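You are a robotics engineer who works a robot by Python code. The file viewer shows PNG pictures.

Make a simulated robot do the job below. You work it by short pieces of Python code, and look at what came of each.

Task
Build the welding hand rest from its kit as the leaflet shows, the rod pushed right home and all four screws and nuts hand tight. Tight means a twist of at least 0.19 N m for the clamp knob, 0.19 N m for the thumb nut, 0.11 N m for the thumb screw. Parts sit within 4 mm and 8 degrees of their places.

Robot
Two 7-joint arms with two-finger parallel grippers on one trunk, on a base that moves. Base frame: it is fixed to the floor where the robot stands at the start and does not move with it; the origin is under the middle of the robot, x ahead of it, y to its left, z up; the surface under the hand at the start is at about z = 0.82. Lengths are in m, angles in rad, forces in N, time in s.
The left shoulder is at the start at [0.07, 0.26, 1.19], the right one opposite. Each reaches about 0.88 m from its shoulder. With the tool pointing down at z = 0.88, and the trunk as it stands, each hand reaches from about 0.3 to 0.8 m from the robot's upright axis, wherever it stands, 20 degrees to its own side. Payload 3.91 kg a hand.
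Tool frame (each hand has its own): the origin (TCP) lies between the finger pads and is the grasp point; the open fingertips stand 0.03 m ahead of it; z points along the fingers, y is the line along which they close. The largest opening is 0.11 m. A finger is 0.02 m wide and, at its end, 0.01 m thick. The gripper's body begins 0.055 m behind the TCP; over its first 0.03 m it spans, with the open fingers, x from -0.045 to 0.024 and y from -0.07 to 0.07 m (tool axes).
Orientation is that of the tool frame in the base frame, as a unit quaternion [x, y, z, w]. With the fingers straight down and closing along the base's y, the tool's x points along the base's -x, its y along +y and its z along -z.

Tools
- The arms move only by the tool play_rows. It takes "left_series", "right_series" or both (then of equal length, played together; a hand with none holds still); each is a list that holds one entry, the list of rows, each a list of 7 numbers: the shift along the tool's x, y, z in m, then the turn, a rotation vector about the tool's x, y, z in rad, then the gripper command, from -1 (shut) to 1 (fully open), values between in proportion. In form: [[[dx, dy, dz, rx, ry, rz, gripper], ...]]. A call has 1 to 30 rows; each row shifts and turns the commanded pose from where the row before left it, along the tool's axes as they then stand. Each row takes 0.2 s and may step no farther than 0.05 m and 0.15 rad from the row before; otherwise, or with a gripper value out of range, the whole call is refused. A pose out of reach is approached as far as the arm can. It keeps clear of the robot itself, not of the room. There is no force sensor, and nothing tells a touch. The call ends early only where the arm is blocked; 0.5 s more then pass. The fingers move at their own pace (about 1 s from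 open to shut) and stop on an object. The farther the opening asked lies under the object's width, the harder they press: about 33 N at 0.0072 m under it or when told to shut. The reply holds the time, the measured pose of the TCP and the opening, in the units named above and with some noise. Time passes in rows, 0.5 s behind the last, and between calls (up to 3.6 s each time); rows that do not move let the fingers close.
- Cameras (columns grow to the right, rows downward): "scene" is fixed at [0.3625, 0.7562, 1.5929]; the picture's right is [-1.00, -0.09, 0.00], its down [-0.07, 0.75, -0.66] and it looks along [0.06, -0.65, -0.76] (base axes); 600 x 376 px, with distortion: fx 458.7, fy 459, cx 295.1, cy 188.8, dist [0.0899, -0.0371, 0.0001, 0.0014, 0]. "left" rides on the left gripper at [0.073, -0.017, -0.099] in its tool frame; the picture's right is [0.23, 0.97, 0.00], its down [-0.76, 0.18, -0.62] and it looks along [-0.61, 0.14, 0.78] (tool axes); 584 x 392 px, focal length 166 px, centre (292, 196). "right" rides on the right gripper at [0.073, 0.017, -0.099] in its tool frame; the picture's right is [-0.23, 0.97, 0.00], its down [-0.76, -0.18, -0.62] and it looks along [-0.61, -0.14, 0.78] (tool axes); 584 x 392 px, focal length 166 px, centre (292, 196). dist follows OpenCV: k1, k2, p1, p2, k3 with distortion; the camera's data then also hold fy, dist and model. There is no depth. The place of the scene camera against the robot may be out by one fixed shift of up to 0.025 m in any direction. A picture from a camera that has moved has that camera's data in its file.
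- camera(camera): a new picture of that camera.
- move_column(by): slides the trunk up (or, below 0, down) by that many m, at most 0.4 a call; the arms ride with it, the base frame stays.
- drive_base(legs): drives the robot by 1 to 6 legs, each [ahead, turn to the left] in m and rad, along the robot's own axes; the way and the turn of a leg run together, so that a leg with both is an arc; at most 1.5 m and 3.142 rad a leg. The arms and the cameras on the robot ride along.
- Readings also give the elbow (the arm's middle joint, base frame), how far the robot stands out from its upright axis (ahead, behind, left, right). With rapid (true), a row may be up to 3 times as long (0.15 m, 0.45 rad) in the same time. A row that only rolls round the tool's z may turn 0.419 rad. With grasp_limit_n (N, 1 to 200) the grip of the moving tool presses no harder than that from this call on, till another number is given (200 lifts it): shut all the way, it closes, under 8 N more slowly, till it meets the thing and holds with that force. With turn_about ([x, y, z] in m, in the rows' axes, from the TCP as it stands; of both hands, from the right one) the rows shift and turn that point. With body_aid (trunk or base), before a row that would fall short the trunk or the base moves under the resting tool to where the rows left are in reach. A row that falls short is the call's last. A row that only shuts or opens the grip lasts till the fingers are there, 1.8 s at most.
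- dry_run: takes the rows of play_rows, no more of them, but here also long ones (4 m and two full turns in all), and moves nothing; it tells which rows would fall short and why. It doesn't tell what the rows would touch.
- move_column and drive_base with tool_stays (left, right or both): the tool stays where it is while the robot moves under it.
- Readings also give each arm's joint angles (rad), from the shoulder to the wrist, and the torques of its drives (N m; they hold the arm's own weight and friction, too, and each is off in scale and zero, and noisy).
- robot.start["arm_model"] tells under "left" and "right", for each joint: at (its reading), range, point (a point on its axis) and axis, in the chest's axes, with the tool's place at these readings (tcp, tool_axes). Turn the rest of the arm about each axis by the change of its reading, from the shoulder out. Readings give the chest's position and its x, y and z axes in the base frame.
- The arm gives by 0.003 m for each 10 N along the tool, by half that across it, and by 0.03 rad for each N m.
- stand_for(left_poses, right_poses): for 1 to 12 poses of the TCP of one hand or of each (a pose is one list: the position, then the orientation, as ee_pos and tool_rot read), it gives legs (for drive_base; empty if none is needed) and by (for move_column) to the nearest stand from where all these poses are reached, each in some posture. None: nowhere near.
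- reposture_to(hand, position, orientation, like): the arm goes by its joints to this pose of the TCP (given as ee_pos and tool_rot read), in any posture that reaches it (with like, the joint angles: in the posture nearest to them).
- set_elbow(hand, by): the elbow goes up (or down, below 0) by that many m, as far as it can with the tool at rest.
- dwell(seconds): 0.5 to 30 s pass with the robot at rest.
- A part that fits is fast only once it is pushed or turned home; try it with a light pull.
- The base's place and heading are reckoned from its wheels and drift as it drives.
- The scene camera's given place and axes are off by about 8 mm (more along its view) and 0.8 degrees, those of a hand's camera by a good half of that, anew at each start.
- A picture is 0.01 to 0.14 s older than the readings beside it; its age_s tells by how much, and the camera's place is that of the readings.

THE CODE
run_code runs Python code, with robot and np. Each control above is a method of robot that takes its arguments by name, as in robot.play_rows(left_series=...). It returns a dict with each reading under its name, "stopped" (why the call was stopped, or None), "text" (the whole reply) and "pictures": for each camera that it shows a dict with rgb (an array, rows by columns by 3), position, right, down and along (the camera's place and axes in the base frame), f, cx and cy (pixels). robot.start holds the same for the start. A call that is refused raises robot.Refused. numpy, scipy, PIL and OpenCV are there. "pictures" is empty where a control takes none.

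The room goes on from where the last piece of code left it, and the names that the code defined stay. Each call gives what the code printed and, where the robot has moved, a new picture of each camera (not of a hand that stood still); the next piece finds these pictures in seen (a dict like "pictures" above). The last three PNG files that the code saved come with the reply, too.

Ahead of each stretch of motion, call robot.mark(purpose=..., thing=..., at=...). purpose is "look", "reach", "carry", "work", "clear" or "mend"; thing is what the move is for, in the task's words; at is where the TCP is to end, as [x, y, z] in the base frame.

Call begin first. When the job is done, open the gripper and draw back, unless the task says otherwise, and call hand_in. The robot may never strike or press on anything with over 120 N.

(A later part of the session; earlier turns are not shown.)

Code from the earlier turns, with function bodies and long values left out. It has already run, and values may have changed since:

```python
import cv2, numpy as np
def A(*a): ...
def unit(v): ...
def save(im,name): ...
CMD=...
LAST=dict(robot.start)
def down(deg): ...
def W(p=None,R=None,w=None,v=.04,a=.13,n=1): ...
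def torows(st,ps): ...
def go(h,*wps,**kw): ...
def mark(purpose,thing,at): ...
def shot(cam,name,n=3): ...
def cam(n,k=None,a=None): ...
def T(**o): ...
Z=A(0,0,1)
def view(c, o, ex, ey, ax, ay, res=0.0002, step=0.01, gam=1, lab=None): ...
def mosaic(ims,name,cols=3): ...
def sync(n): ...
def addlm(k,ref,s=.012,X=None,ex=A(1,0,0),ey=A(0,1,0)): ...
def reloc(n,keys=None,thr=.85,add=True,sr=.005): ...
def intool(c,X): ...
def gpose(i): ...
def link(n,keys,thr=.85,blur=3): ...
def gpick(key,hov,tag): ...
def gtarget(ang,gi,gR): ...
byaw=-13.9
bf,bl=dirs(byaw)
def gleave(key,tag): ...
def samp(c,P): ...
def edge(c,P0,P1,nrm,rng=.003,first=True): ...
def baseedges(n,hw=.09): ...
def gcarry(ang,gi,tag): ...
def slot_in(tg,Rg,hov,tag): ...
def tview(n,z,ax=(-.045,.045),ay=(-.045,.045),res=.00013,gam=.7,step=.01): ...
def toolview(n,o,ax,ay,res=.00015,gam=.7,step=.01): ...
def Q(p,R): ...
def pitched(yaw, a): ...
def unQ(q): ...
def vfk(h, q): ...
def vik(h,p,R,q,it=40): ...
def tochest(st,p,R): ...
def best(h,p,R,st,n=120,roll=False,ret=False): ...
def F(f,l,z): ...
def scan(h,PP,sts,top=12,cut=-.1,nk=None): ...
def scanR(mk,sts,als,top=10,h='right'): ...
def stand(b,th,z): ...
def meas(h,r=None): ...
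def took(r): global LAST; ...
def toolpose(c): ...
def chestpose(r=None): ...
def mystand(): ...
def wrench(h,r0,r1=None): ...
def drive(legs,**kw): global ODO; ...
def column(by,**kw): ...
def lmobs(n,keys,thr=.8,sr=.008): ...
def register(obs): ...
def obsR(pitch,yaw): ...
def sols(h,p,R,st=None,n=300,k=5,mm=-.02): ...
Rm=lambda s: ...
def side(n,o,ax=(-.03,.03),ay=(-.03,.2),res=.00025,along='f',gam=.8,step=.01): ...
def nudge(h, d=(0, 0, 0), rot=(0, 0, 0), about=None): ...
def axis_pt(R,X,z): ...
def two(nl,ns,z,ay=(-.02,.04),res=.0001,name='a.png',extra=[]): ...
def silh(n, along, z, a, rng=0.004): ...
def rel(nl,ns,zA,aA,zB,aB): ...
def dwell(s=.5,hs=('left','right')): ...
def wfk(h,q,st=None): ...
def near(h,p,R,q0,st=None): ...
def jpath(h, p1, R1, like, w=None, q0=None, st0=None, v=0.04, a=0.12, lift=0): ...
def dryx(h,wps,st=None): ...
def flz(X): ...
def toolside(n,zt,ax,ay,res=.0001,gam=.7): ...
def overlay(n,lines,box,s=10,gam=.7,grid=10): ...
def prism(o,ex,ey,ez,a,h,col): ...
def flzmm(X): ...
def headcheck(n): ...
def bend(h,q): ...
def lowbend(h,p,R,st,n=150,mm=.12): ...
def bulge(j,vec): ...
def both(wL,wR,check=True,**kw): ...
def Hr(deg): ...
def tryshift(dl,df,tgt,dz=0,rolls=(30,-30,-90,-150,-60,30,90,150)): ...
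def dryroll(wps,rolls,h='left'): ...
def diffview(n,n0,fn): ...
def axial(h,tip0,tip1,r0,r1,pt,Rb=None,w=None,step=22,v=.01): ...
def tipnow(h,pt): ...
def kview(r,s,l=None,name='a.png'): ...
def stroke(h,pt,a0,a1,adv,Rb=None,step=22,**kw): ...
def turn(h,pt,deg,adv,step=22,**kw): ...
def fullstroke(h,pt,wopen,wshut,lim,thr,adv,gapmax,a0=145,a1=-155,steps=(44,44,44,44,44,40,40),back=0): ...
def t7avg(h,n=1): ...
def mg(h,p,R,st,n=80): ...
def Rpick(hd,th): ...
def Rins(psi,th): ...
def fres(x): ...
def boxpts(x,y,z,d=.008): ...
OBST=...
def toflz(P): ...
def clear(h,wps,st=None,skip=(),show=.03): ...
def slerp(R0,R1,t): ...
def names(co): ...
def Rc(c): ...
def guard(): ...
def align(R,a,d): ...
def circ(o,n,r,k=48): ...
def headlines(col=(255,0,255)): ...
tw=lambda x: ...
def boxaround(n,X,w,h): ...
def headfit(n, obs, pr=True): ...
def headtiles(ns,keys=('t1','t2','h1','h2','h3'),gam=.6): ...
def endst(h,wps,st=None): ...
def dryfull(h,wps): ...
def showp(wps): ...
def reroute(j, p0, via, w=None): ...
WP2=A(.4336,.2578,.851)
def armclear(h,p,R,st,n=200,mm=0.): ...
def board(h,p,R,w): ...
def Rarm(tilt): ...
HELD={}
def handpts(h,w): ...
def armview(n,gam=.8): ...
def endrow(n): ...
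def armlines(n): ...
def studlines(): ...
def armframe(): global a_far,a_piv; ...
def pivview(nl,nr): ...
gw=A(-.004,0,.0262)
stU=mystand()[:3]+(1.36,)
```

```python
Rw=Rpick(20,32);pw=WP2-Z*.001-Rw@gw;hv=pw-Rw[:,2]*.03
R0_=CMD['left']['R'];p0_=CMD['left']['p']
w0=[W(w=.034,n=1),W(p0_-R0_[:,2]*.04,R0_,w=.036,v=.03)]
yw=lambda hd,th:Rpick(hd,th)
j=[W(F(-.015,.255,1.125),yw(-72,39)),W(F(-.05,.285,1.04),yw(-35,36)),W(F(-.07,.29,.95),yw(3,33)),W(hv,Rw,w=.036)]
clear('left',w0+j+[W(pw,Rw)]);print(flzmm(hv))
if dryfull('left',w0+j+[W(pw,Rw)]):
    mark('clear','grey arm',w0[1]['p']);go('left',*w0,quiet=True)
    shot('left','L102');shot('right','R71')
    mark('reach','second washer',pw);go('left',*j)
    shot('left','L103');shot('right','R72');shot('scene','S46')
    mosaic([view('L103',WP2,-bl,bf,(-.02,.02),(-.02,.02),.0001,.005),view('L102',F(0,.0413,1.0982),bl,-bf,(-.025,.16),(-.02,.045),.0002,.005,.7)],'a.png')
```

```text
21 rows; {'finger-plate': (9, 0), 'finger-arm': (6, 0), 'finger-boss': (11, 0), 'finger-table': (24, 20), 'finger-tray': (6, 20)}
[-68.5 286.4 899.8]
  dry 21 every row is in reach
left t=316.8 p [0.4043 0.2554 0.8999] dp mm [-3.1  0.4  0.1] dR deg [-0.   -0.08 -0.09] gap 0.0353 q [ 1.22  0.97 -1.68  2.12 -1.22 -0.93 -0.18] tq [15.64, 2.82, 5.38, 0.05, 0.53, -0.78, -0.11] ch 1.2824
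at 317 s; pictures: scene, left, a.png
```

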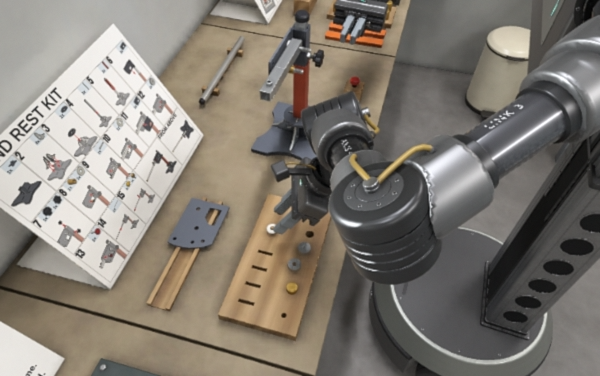

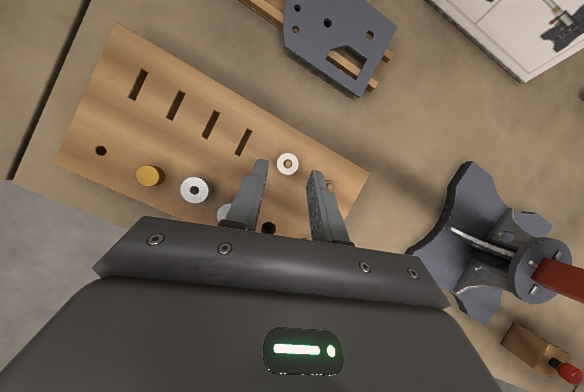

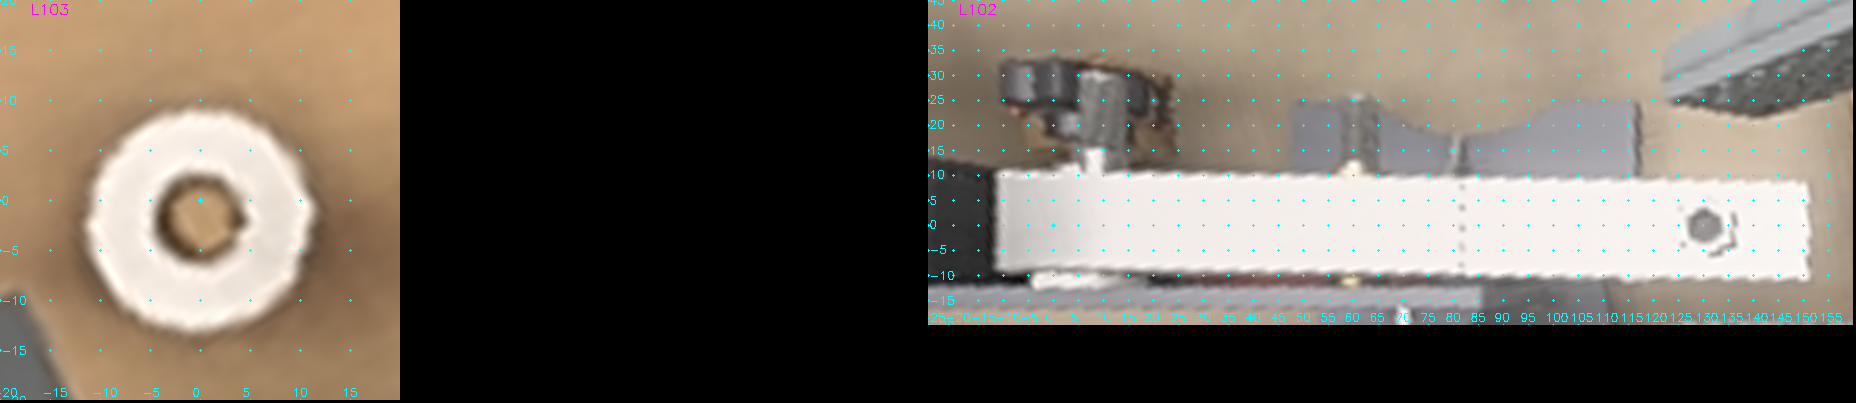

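```python
sync('L103');wc=WP2-bf*.0019
pw=wc-Z*.001-Rw@gw
go('left',W(pw-Rw[:,2]*.008,Rw,w=.032,v=.02),W(pw,Rw,w=.032,v=.008))
shot('left','L104');c=cam('L104');print(np.round(intool(c,wc-Z*.001)*1e3,1))
xh=unit(Rw[:,0]*A(1,1,0))
mosaic([view('L104',wc,Rw[:,1],xh,(-.03,.03),(-.025,.025),.0001,.005),view('L104',A(.3685,.2978,.855),-bl,bf,(-.06,.02),(-.025,.025),.0001,.005)],'a.png')
```

```text
sync left [-2.4  0.5  0.9] [-0.06 -0.05 -0.04]
left t=317.9 p [0.4227 0.2554 0.8732] dp mm [ 1.4 -1.8 -1.1] dR deg [ 0.11 -0.07 -0.06] gap 0.0316 q [ 1.15  0.97 -1.67  2.01 -1.04 -0.93 -0.38] tq [15.43, 4.23, 5.23, 0.47, 0.83, -0.86, -0.22] ch 1.2824
[-5.5 -1.9 24.7]
at 318 s; pictures: scene, left, a.png
```

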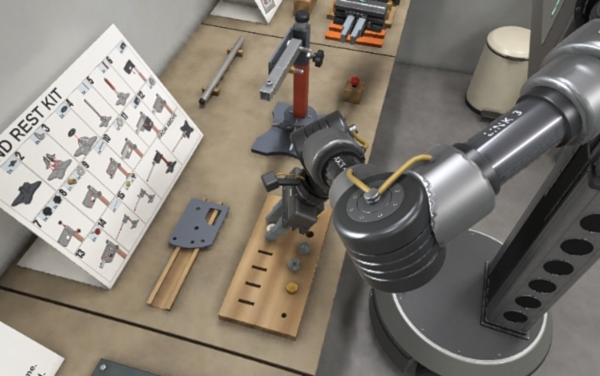

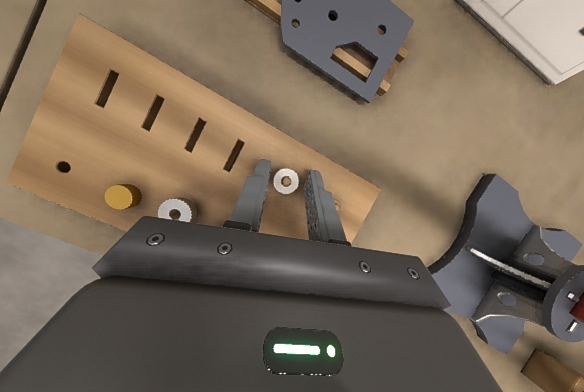

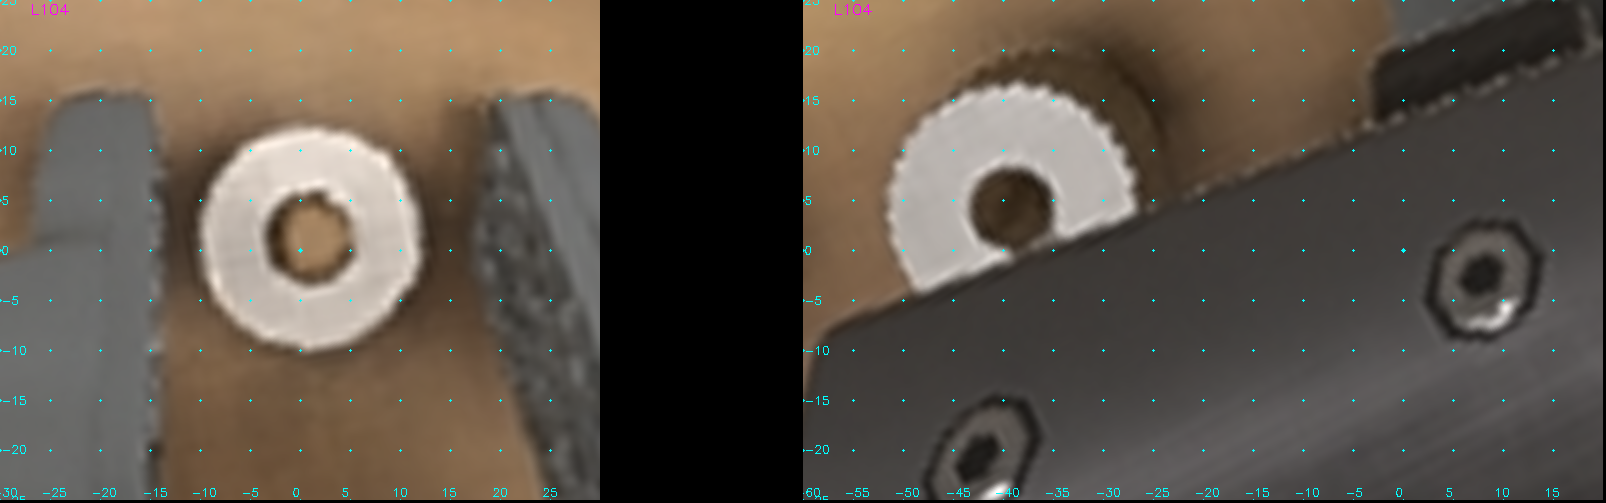

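```python
go('left',W(CMD['left']['p']-Rw[:,1]*.0006,Rw,w=.026),W(w=0.,n=1),grasp_limit_n=18)
shot('left','L105');c=cam('L105')
w_c=intool(c,wc+Rw[:,1]*.0011+xh*.0012);w_c[1]=0;w_a=c['R'].T@-Z;w_a[1]=0;w_a=unit(w_a);print(np.round(w_c*1e3,1),w_a)
def wview(n,r=.02):
    c=cam(n);return view(c,c['p']+c['R']@w_c,c['R'][:,1],c['R']@np.cross(A(0,1,0),w_a),(-r,r),(-r,r),.0001,.005,.7,n)
if LAST['left_finger_gap']>.019:
    mark('carry','second washer',F(-.04,.06,1.088))
    column(.078,tool_stays='right');shot('left','L106')
    mosaic([wview('L105'),wview('L106')],'a.png')
```

```text
left t=319.1 p [0.4234 0.2576 0.8735] dp mm [ 2.1 -0.2 -0.8] dR deg [ 0.11 -0.07 -0.06] gap 0.0198 q [ 1.15  0.97 -1.67  2.   -1.04 -0.93 -0.39] tq [14.85, 5.49, 5.6, 0.67, 0.86, -0.64, -0.21] ch 1.2824
[-4.5  0.  24.7] [-0.53   0.     0.848]
None (np.float64(-0.14187088352645386), np.float64(0.00448966268268302), np.float64(-13.564463015448428), np.float64(1.3615))
at 321 s; pictures: scene, left, a.png
```

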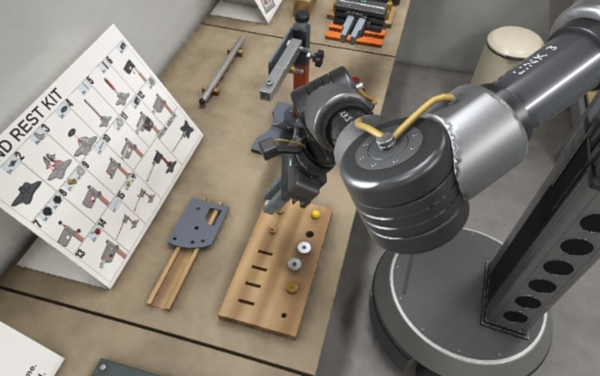

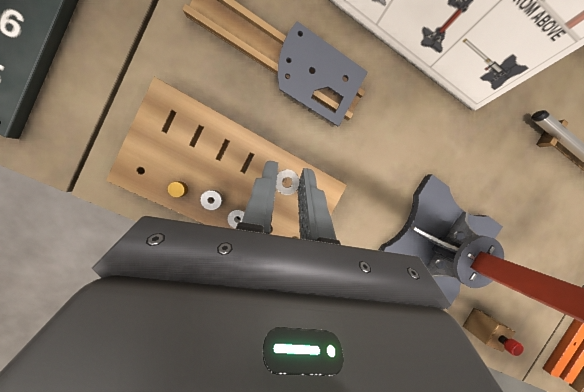

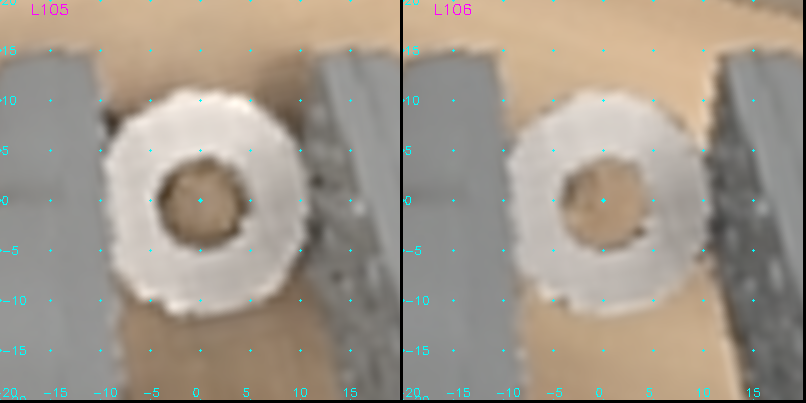

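```python
w_c=w_c+A(0,.0002,0)-np.cross(A(0,1,0),w_a)*.0003
HELD['left']=(.02,np.array(circ(w_c,w_a,.011,16)))
p0_=CMD['left']['p'];R0_=CMD['left']['R']
for psi in [-5]:
  Ri=align(Rins(psi,32),w_a,bf);hv=F(-.046,.0413,1.0882)-Ri@w_c;fin=[W(F(-.014,.0413,1.0882)-Ri@w_c,Ri)]
  for like in ([.82,.77,-1.98,2.23,1.16,-.38,2.03],[.4,.77,-1.4,2.23,.75,-.36,2.0]):
    j0,q1=jpath('left',hv,Ri,like,v=.2,a=.14);showp(j0[::2])
    j=reroute(j0,p0_,[(.35,F(-.08,.25,.99)),(.7,F(-.095,.15,1.06)),(.9,F(-.085,.08,1.085))]);clear('left',j);clear('left',j+fin);dryfull('left',j+fin)
```

```text
[-56 273 944] [-60 236 935] [-63 202 931] [-66 170 930] [-69 139 934] [-72 109 941] [-74  84 952] [-75  63 965] [-76  46 980] [-75  34 996] [ -75   25 1015] [ -73   22 1032] [ -72   24 1049] [ -70   31 1066] [ -70   44 1082]
30 rows; {'finger-stud2': (21, 26), 'held-stud2': (28, 27), 'finger-stud1': (8, 29), 'held-stud1': (14, 29), 'finger-knob': (10, 29), 'finger-arm': (29, 29), 'held-knob': (23, 29)}
31 rows; {'finger-stud2': (20, 30), 'held-stud2': (28, 27), 'finger-stud1': (5, 30), 'held-stud1': (5, 30), 'finger-knob': (10, 30), 'finger-arm': (0, 30), 'held-knob': (23, 29), 'finger-plate': (20, 30), 'finger-post': (8, 30), 'finger-spacer': (29, 30), 'held-plate': (27, 30), 'held-post': (14, 30), 'held-arm': (5, 30), 'held-spacer': (28, 30)}
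  dry 30 every row is in reach
[-58 273 944] [-63 236 934] [-68 202 929] [-73 169 928] [-77 135 932] [-80 107 938] [-82  82 949] [-83  60 962] [-83  43 977] [-82  29 995] [ -80   22 1012] [ -78   19 1030] [ -75   21 1048] [ -72   29 1066] [ -70   43 1082]
30 rows; {'finger-stud2': (22, 26), 'held-stud2': (29, 27), 'finger-stud1': (8, 29), 'held-stud1': (14, 29), 'finger-knob': (10, 29), 'finger-arm': (29, 29), 'held-knob': (23, 29)}
31 rows; {'finger-stud2': (20, 30), 'held-stud2': (29, 27), 'finger-stud1': (5, 30), 'held-stud1': (5, 30), 'finger-knob': (10, 30), 'finger-arm': (0, 30), 'held-knob': (23, 29), 'finger-plate': (20, 30), 'finger-post': (8, 30), 'finger-spacer': (29, 30), 'held-plate': (27, 30), 'held-post': (14, 30), 'held-arm': (5, 30), 'held-spacer': (28, 30)}
  dry 30 every row is in reach
at 321 s; pictures: scene
```

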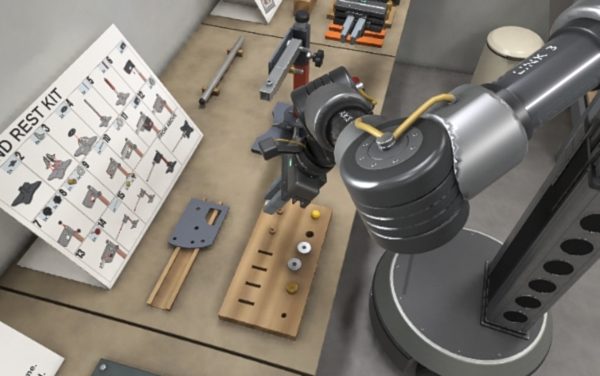

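```python
go('left',*j)
shot('left','L107');shot('right','R73');c=cam('L107');print(flzmm(tw(w_c)),flzmm(c['position']))
save(np.vstack([headtiles(['L107']),np.hstack([wview('L106'),wview('L107'),np.zeros((400,200,3),np.uint8)]),side('R73',F(-.032,.0413,1.0882),(-.06,.04),(-.02,.02),.0001,'l',step=.005)]),'a.png')
```

```text
left t=327.4 p [0.3507 0.0251 1.0895] dp mm [ 0.8 -0.8  1.9] dR deg [-0.48  0.3  -0.03] gap 0.0198 q [ 0.4   0.78 -1.34  2.19  0.74 -0.3   2.1 ] tq [10.7, 5.66, 4.17, 4.73, 1.12, 0.73, -0.17] ch 1.3623
[ -44.5   40.8 1090.9] [-188.9   39.4 1106.7]
at 327 s; pictures: scene, left, a.png
```

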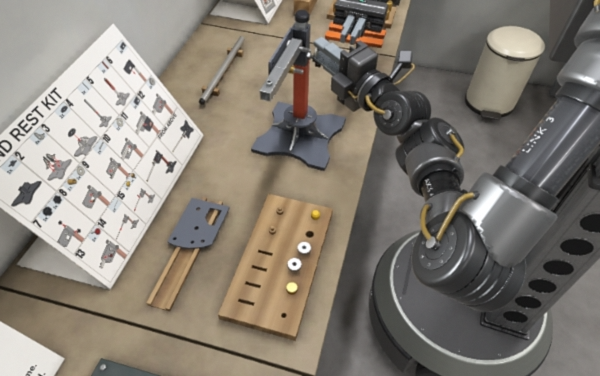

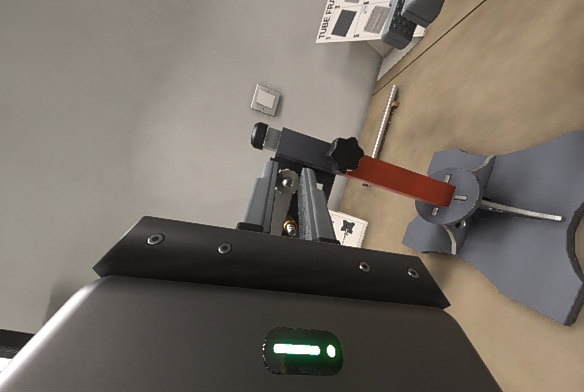

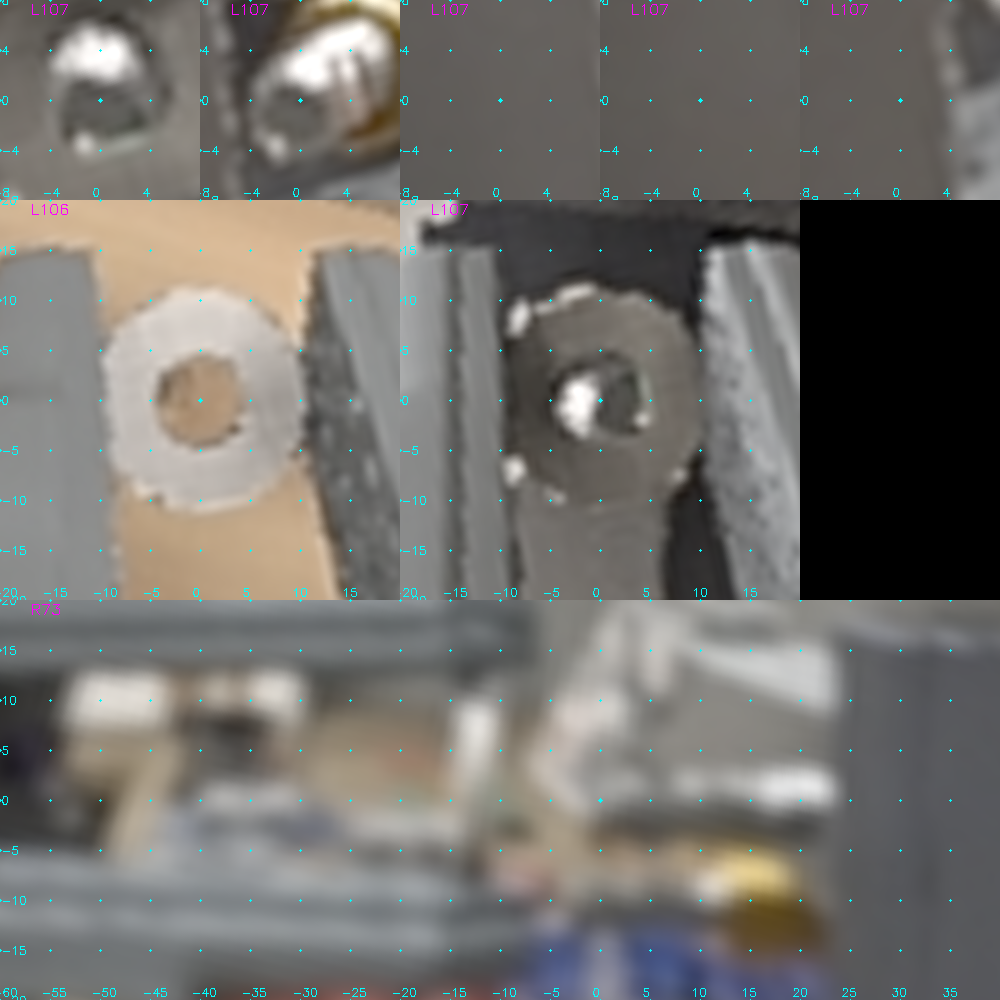

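```python
p1,R1=nudge('left',(8,.6,-3.0))
go('left',W(p1,R1,v=.005));r0=dict(LAST)
shot('left','L108');shot('right','R74');c=cam('L108');print(flzmm(tw(w_c)))
save(np.vstack([headtiles(['L108']),np.hstack([wview('L107'),wview('L108'),np.zeros((400,200,3),np.uint8)]),side('R74',F(-.032,.0413,1.0882),(-.06,.04),(-.02,.02),.0001,'l',step=.005)]),'a.png')
```

```text
left t=328.3 p [0.3597 0.0247 1.0871] dp mm [1.9 0.1 2.5] dR deg [-0.27  0.21 -0.03] gap 0.0198 q [ 0.41  0.77 -1.33  2.16  0.72 -0.28  2.12] tq [10.73, 5.78, 4.46, 4.67, 1.28, 0.68, -0.14] ch 1.3623
[ -35.8   42.5 1087.5]
at 328 s; pictures: scene, left, a.png
```

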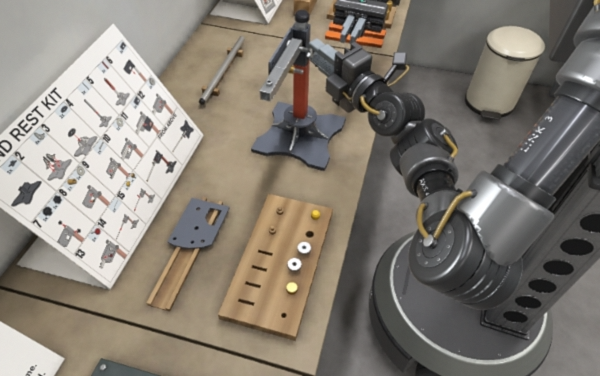

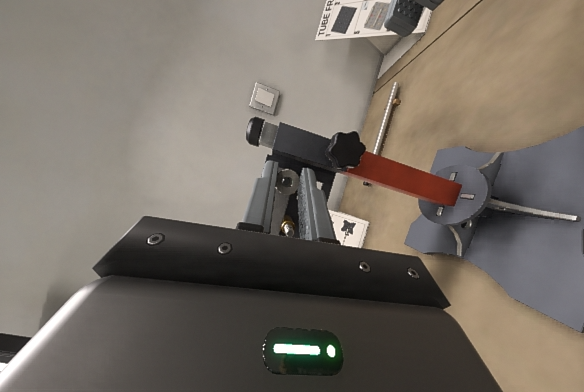

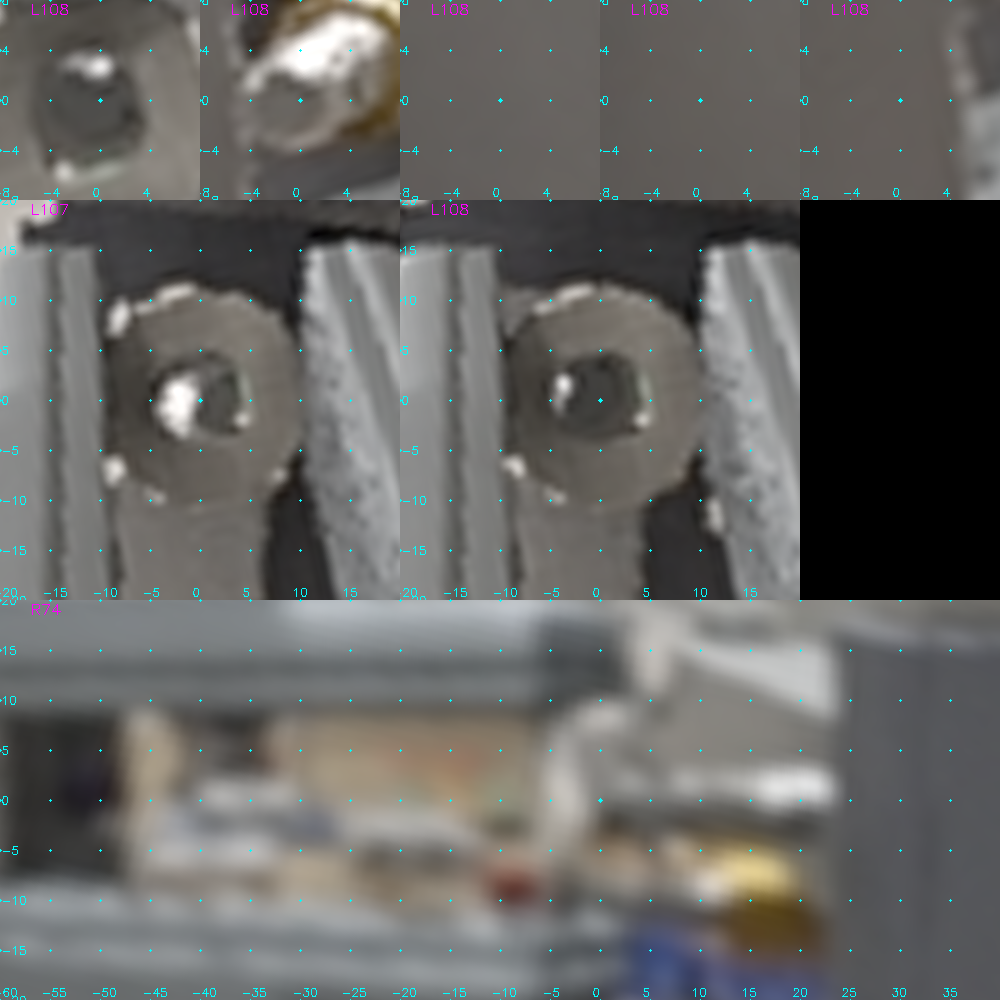

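```python
p1,R1=nudge('left',(.8,-.8,.2));p2,_=nudge('left',(8,-.8,.2))
go('left',W(p1,R1,v=.002),W(p1,R1),W(p2,R1,v=.002));wrench('left',r0)
shot('left','L109');shot('right','R75');c=cam('L109');print(flzmm(tw(w_c)))
save(np.vstack([headtiles(['L109']),np.hstack([wview('L108'),wview('L109'),np.zeros((400,200,3),np.uint8)]),side('R75',F(-.032,.0413,1.0882),(-.06,.04),(-.02,.02),.0001,'l',step=.005)]),'a.png')
```

```text
left t=329.8 p [0.3675 0.0228 1.0852] dp mm [2.1 0.9 0.4] dR deg [-0.27  0.21 -0.03] gap 0.0198 q [ 0.43  0.77 -1.33  2.14  0.7  -0.29  2.15] tq [11.18, 5.58, 4.8, 5.18, 1.37, 0.69, -0.15] ch 1.3623
applied F(f,l,z) [ 0.2 -0.4  1.2] M [0.08 0.12 0.07]
[ -28.3   41.7 1086.4]
at 330 s; pictures: scene, left, a.png
```

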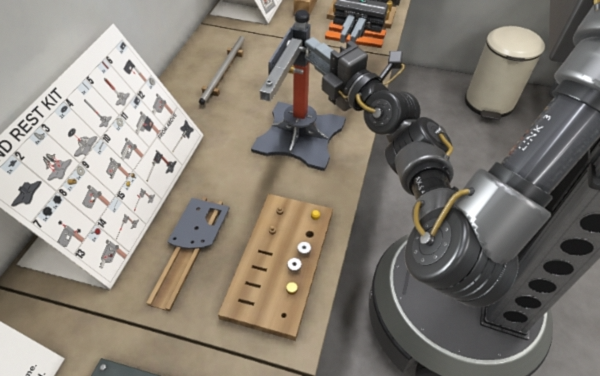

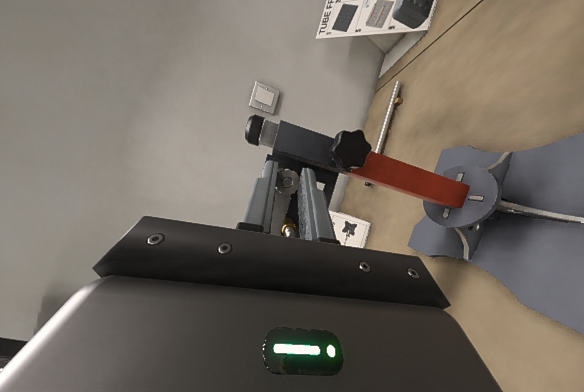

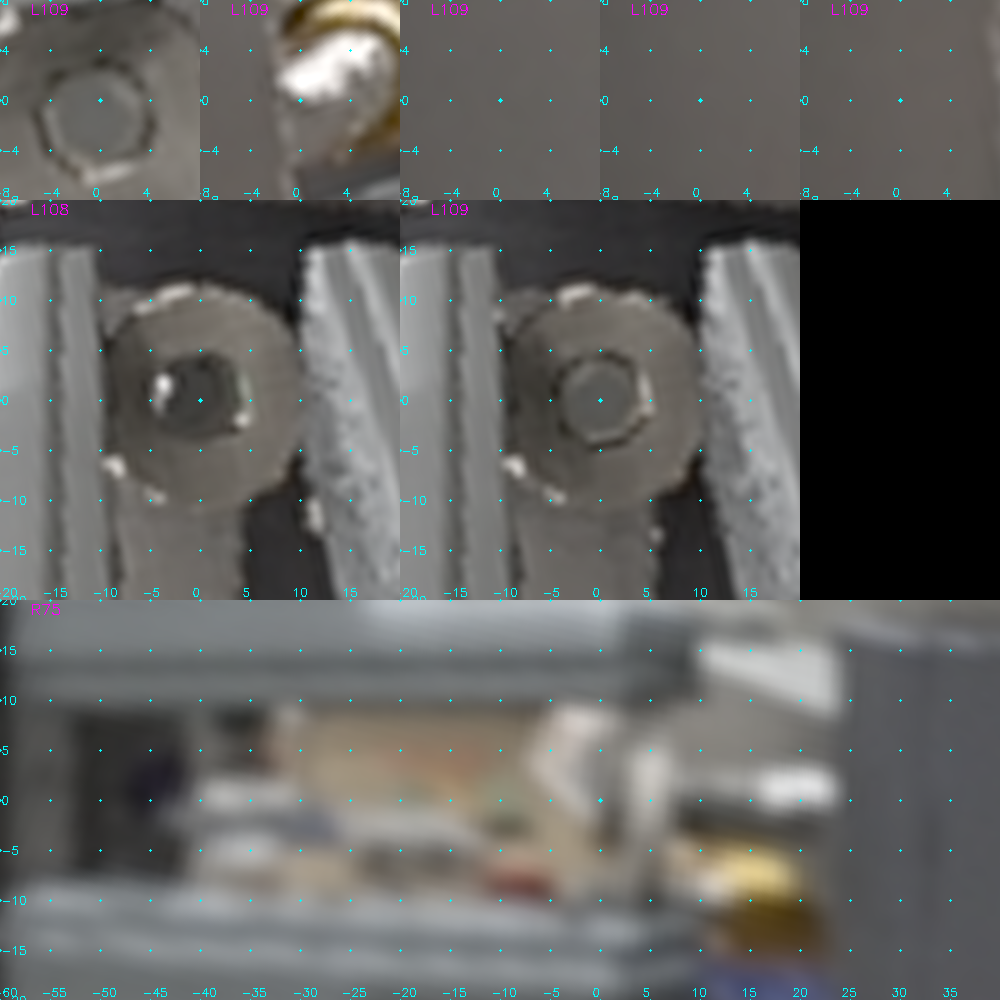

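```python
p1,R1=nudge('left',(11.5,0,0))
go('left',W(p1,R1,v=.004));wrench('left',r0)
shot('left','L110');shot('right','R76');c=cam('L110');print(flzmm(tw(w_c)))
save(np.vstack([np.hstack([wview('L109'),wview('L110'),np.zeros((400,200,3),np.uint8)]),side('R76',F(-.032,.0413,1.0882),(-.06,.04),(-.02,.02),.0001,'l',step=.005)]),'a.png')
save(np.vstack([view(n,F(.11,.33,.836),-bl,bf,(-.09,.09),(-.06,.05),.0002,.01,.7) for n in ['L104','L106']]),'b.png')
```

```text
left t=330.6 p [0.378  0.0194 1.086 ] dp mm [1.5 0.3 1.2] dR deg [-0.55  0.01 -0.09] gap 0.0198 q [ 0.44  0.76 -1.32  2.11  0.68 -0.28  2.18] tq [10.62, 5.92, 4.39, 3.95, 1.33, 0.43, -0.14] ch 1.3623
applied F(f,l,z) [ 1.4 -0.  -1.2] M [-0.02 -0.03  0.02]
[ -16.8   41.6 1087.3]
at 331 s; pictures: scene, left, a.png, b.png
```

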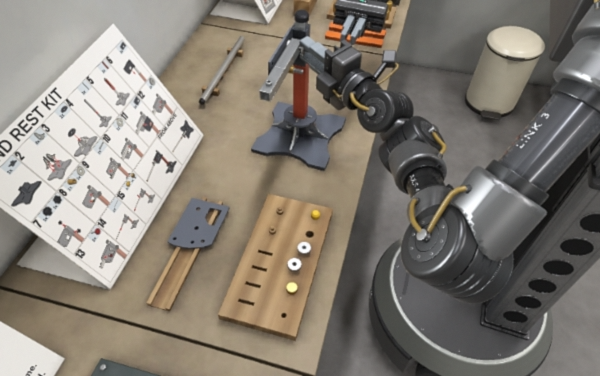

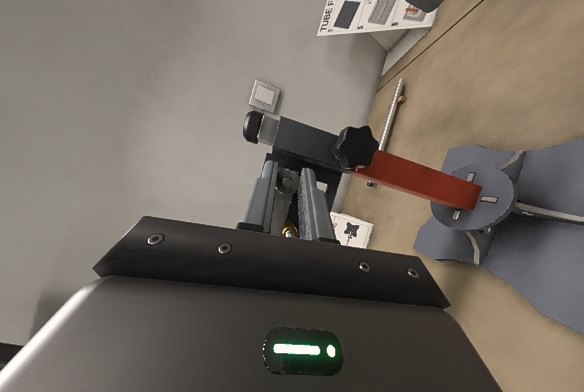

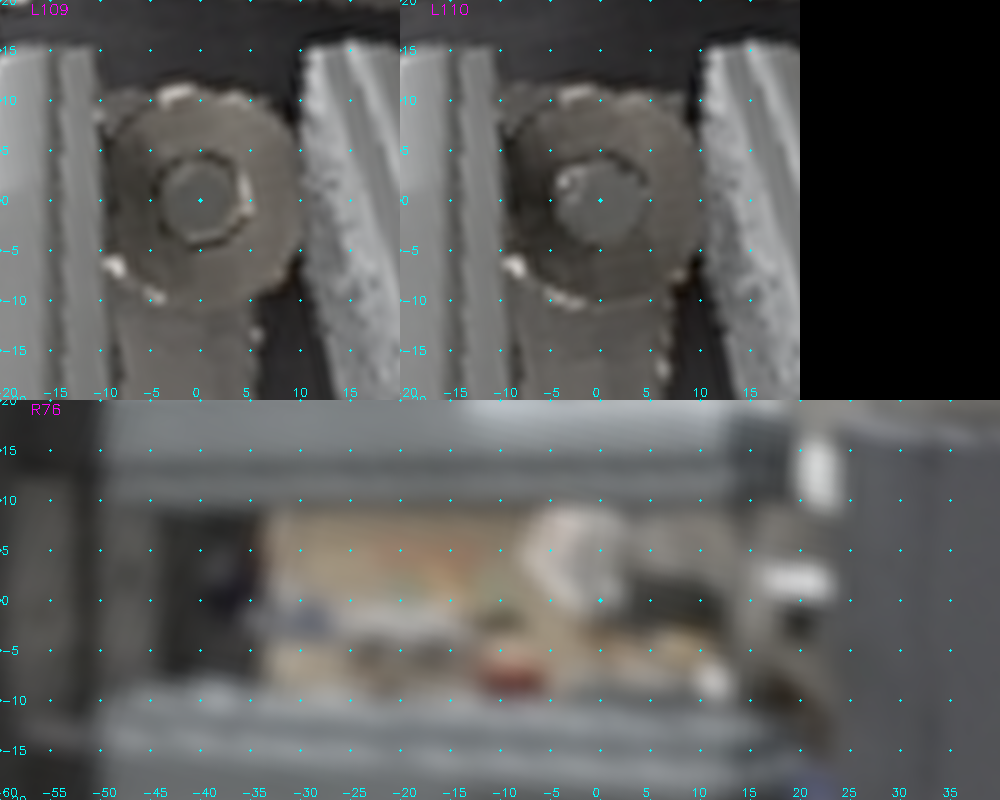

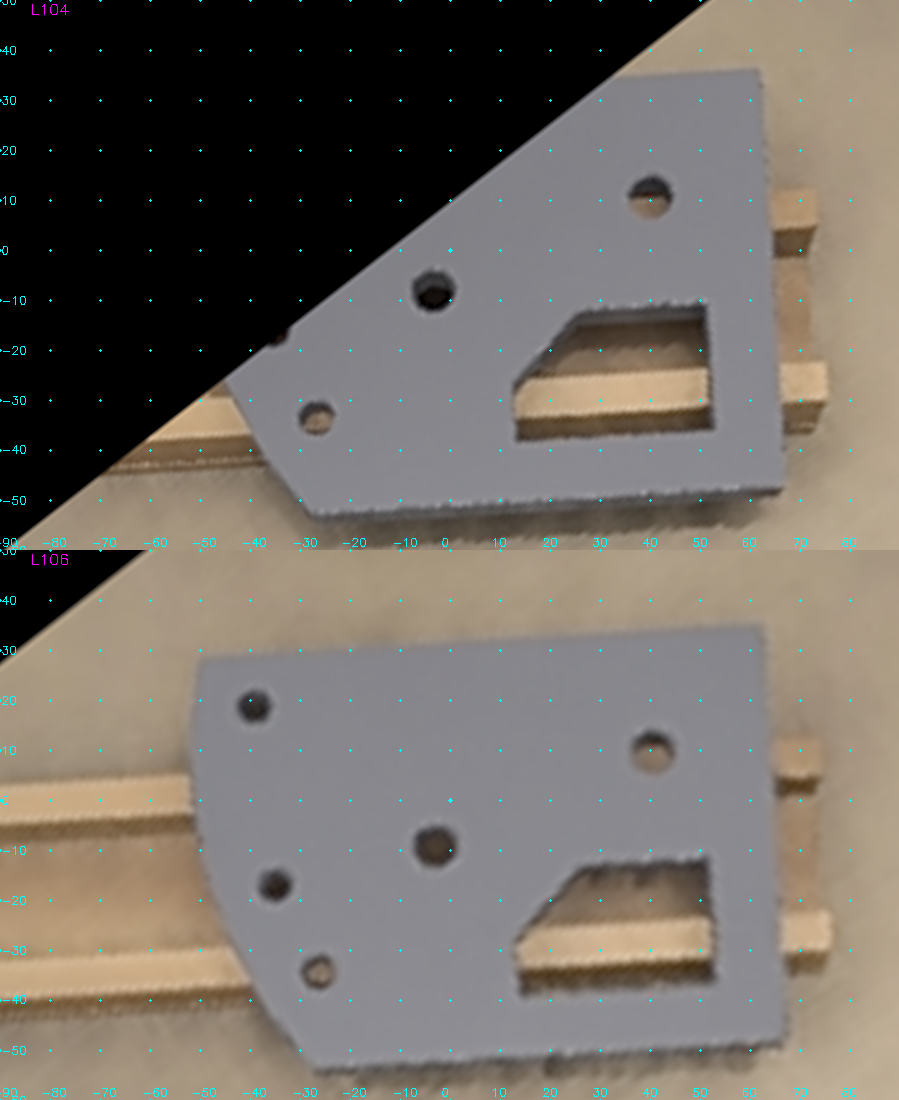

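```python
del HELD['left']
OBST['washer2']=((-.018,-.009),(.03,.053),(1.077,1.099))
ca=np.radians(3.0);cx_=bl*np.cos(ca)-bf*np.sin(ca);cy_=bf*np.cos(ca)+bl*np.sin(ca)
cP=F(.1204,.2898,.836);cG=cP+cx_*.036-cy_*.01775
Rcv=down(byaw+273);print(np.round(Rcv[:,0]@cx_,4));pcv=cG+Z*.023
sols('left',pcv,Rcv,k=4,mm=0)
p0_=CMD['left']['p'];R0_=CMD['left']['R']
w0=[W(w=.034,n=1),W(p0_-bf*.032+bl*.004,R0_,v=.03)];e0=endst('left',w0)
hv=pcv+Z*.04
for like in ([1.2,.4,-2.0,.7,-.8,.2,.7],[.7,.1,.1,.7,0,-1.5,-1.7]):
    j0,q1=jpath('left',hv,Rcv,like,w=.108,st0=e0,v=.05,a=.14);print(np.round(q1,2));showp(j0[::2])
    j=reroute(j0,e0['p'],[(.25,F(-.08,.14,1.06)),(.55,F(-.01,.26,.99)),(.85,F(.08,.32,.925))])
    j=[dict(k,w=.034+.074*min(1,max(0,(i+1)/len(j)-.25)/.5)) for i,k in enumerate(j)]
    clear('left',w0+j);dryfull('left',w0+j+[W(pcv,Rcv)])
```

```text
1.0
  m 0.32 [ 0.77  0.18  0.18  0.67  0.02 -1.45 -1.79] elbow z 1.12
  m 0.24 [ 0.82  0.12  0.21  0.59  0.44 -1.4  -2.19] elbow z 1.13
  m 0.11 [ 0.9   0.1   0.29  0.46  0.65 -1.29 -2.42] elbow z 1.15
  m 0.00 [ 1.29  0.28 -2.56  0.47 -0.63  0.69  0.74] elbow z 1.23
[ 1.34  0.35 -2.23  0.51 -0.96  0.49  0.44]
[ -71   36 1064] [ -68    7 1022] [-67 -13 978] [-65 -22 932] [-61 -19 886] [-53  -2 841] [-40  30 805] [-18  80 780] [ 14 149 777] [ 51 226 805] [ 87 298 865]
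26 rows; {'finger-plate': (24, 0), 'finger-post': (9, 0), 'finger-knob': (5, 0), 'finger-stud1': (10, 0), 'finger-stud2': (17, 4), 'finger-arm': (4, 0), 'finger-washer2': (3, 0)}
  dry 27 every row is in reach
[ 0.74  0.18  0.19  0.85 -0.03 -1.61 -1.75]
[ -52   60 1082] [ -13   75 1079] [  25   95 1078] [  64  121 1078] [  99  152 1079] [ 131  188 1079] [ 156  226 1076] [ 174  267 1070] [ 185  307 1057] [ 186  340 1038] [ 180  362 1016] [168 374 990] [153 375 962] [135 365 937] [118 348 916] [101 325 899]
36 rows; {'finger-plate': (24, 0), 'finger-post': (9, 0), 'finger-knob': (5, 0), 'finger-stud1': (10, 0), 'finger-stud2': (13, 6), 'finger-arm': (4, 0), 'finger-washer2': (3, 0), 'body-arm': (26, 24), 'wrist-arm': (4, 27), 'wrist-boss': (17, 28)}
  dry 30 every row is in reach
at 331 s; pictures: scene
```

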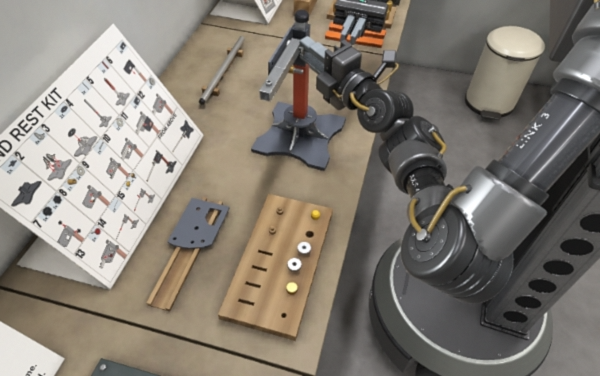

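```python
like=[.7,.1,.1,.7,0,-1.5,-1.7]
j0,q1=jpath('left',hv,Rcv,like,w=.108,st0=e0,v=.2,a=.145)
j=reroute(j0,e0['p'],[(.22,F(-.092,.15,1.075)),(.5,F(-.02,.29,1.05)),(.78,F(.085,.35,.965))])
j=[dict(k,w=.034+.074*min(1,max(0,(i+1)/len(j)-.3)/.5)) for i,k in enumerate(j)]
clear('left',w0+j);print(min(min(board('left',k['p'],k['R'],k['w']).values()) for k in j));dryfull('left',w0+j+[W(pcv,Rcv)])
g_=[W(pcv,Rcv),W(pcv+Z*.03,Rcv,w=.083)];e1=endst('left',g_)
hvC=F(-.075,.0413+.036+.003,1.0882-.01775)
j20,q2=jpath('left',hvC,Hr(90),[.05,.25,-1.,2.15,1.1,-.35,-1.9],q0=q1,st0=e1,v=.2,a=.1);showp(j20[::2])
j2=reroute(j20,e1['p'],[(.3,F(.04,.31,.955)),(.65,F(-.07,.22,1.03)),(.87,F(-.09,.12,1.06))])
HELD['left']=(.083,boxpts((-.059,.056),(-.042,.042),(.023,.027),.005))
clear('left',j2,st=e1);del HELD['left']
ps=w0+j[1::3]+[j[-1]]+g_+j2
t=robot.dry_run(left_series=[torows(CMD['left'],[(k['p'],k['R'],0.) for k in ([w0[1]]+j[2::3]+[j[-1]]+g_+j2)][:30])])['text'];print(len(j[2::3])+4+len(j2),t)
```

```text
42 rows; {'finger-plate': (24, 0), 'finger-post': (9, 0), 'finger-knob': (5, 0), 'finger-stud1': (10, 0), 'finger-stud2': (14, 6), 'finger-arm': (4, 0), 'finger-washer2': (3, 0), 'body-arm': (14, 26)}
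53
  dry 30 every row is in reach
[108 333 891] [123 342 900] [134 338 914] [142 320 931] [140 288 951] [128 246 972] [100 195 994] [  56  145 1017] [  -5  103 1043] [ -75   80 1070]
19 rows; {'wrist-arm': (22, 4), 'body-arm': (2, 7), 'body-boss': (17, 7), 'finger-arm': (21, 12), 'held-stud2': (15, 18), 'held-stud1': (15, 18), 'held-knob': (4, 18)}
33 left hand would fall short: row 29, 30 (row 29: joint 5, 6 at its end (1 is at the shoulder); short by 0.01 m and 0.035 rad; another posture of the arm reaches the last pose; with body_aid the robot looks for a place from which the rows are in reach)
at 331 s; pictures: scene
```

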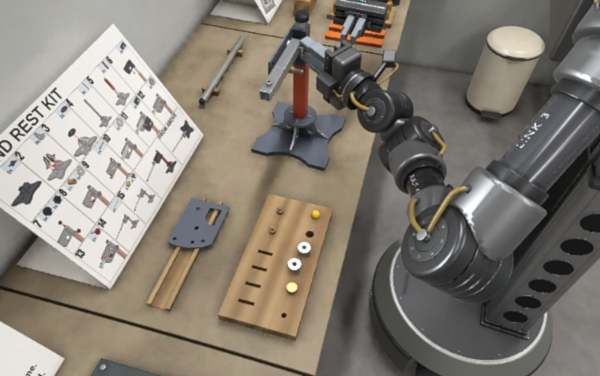

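```python
j=reroute(j0,e0['p'],[(.22,F(-.095,.15,1.075)),(.48,F(-.045,.3,1.05)),(.76,F(.075,.365,.97))])
j=[dict(k,w=.034+.074*min(1,max(0,(i+1)/len(j)-.35)/.5)) for i,k in enumerate(j)]
clear('left',w0+j)
if dryfull('left',w0+j+[W(pcv,Rcv)]):
    mark('clear','second washer',e0['p']);go('left',*w0,quiet=True,grasp_limit_n=200)
    shot('left','L111');shot('right','R77')
    mark('reach','cover plate',pcv);go('left',*j)
    shot('left','L112');shot('right','R78');shot('scene','S47')
    mosaic([view('L112',cP,-cx_,cy_,(-.1,.04),(-.08,.045),.00016,.01,.7),side('S47',F(0,.0413,1.0882),(-.04,.02),(-.03,.03),.00016,'l',step=.005)],'a.png')
```

```text
42 rows; {'finger-plate': (24, 0), 'finger-post': (9, 0), 'finger-knob': (5, 0), 'finger-stud1': (10, 0), 'finger-stud2': (14, 6), 'finger-arm': (4, 0), 'finger-washer2': (3, 0)}
  dry 30 every row is in reach
left t=341.4 p [0.5797 0.2529 0.9   ] dp mm [-1.3  1.3  1. ] dR deg [-0.29  0.35  0.36] gap 0.1076 q [ 0.82  0.27  0.19  0.66 -0.73 -1.51 -1.11] tq [21.56, 4.92, -0.33, 5.45, 0.34, -0.28, -0.07] ch 1.3635
at 341 s; pictures: scene, left, a.png
```

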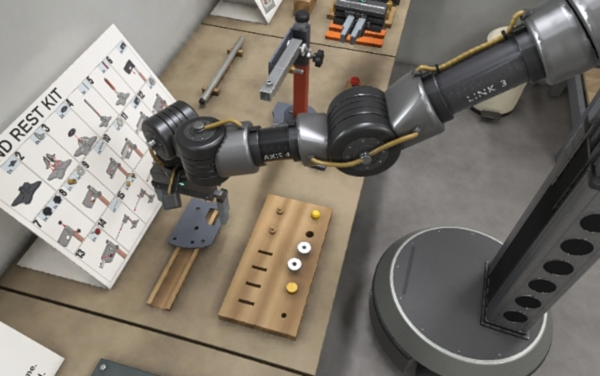

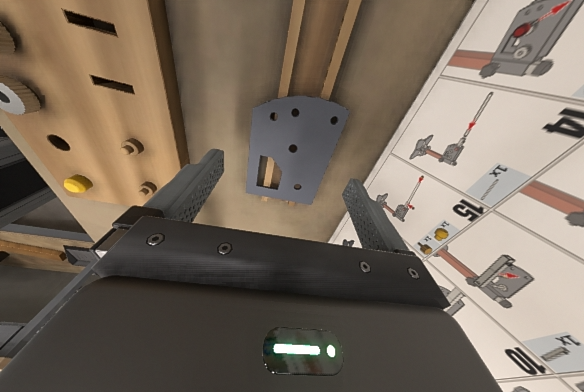

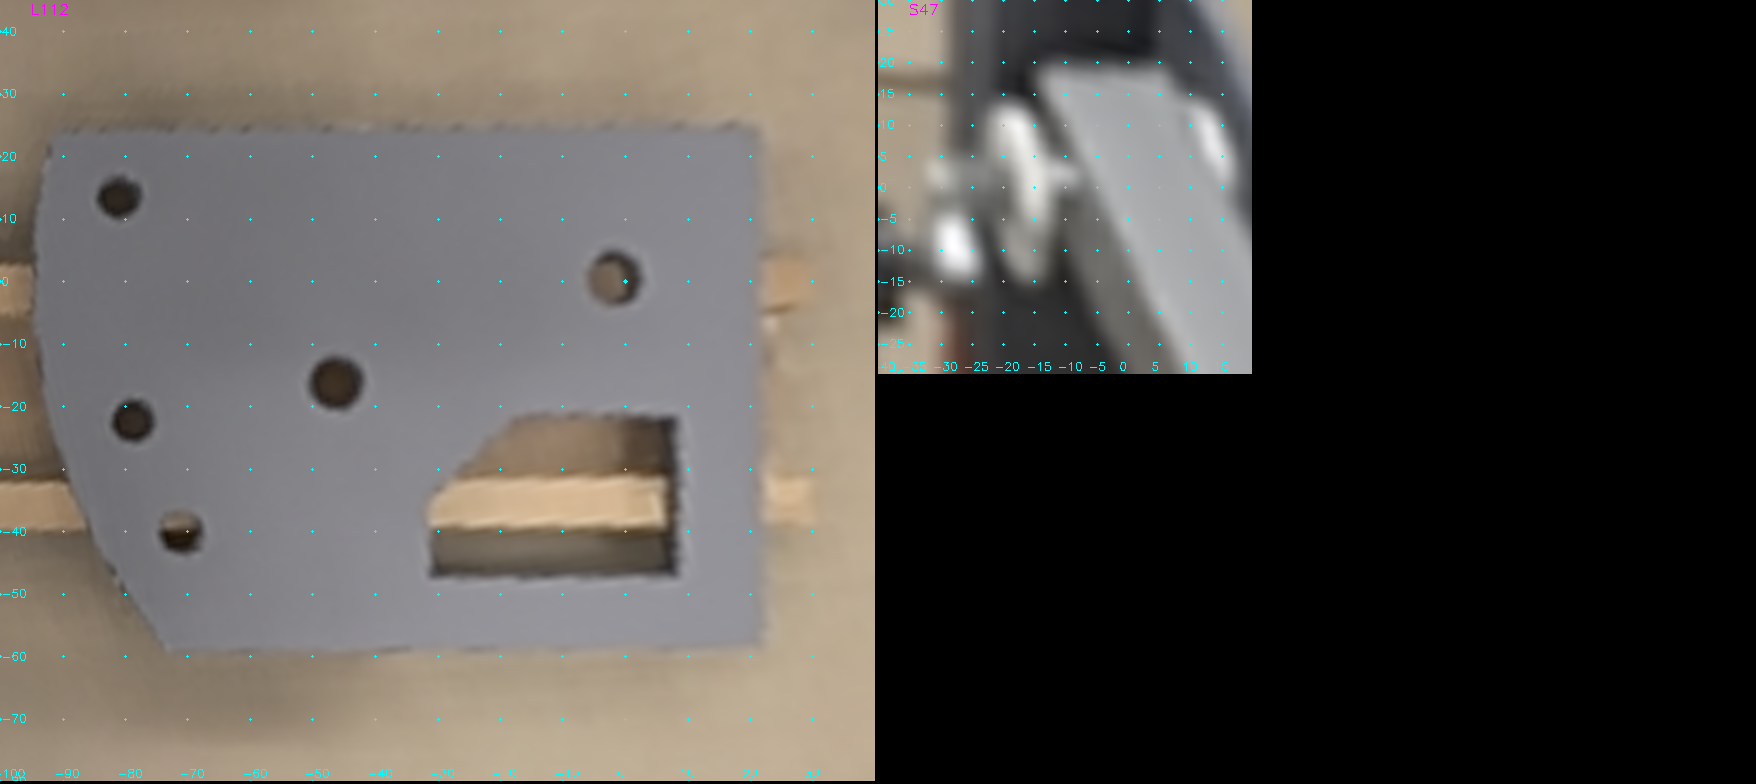

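```python
sync('L112');cP=cP+cx_*.0012+cy_*.0005-Z*.001
cG=cP+cx_*.036-cy_*.0177;pcv=cG+Z*.023
go('left',W(pcv+Z*.008,Rcv,w=.102,v=.02),W(pcv,Rcv,w=.1,v=.008))
shot('left','L113');c=cam('L113');print(np.round(intool(c,cG)*1e3,1))
mosaic([view('L113',cP,-cx_,cy_,(-.1,.04),(-.08,.045),.00016,.01,.7)],'a.png')
```

```text
sync left [-0.   0.5  1.5] [-0.26  0.37  0.36]
left t=342.5 p [0.5812 0.2529 0.8576] dp mm [-0.5  0.2 -0.4] dR deg [-0.34 -0.13 -0.29] gap 0.0996 q [ 0.86  0.28  0.05  0.46 -0.56 -1.3  -1.23] tq [22.24, 4.84, -0.74, 4.38, 0.54, -0.16, -0.13] ch 1.3635
[-0.  -0.7 22.2]
at 343 s; pictures: scene, left, a.png
```

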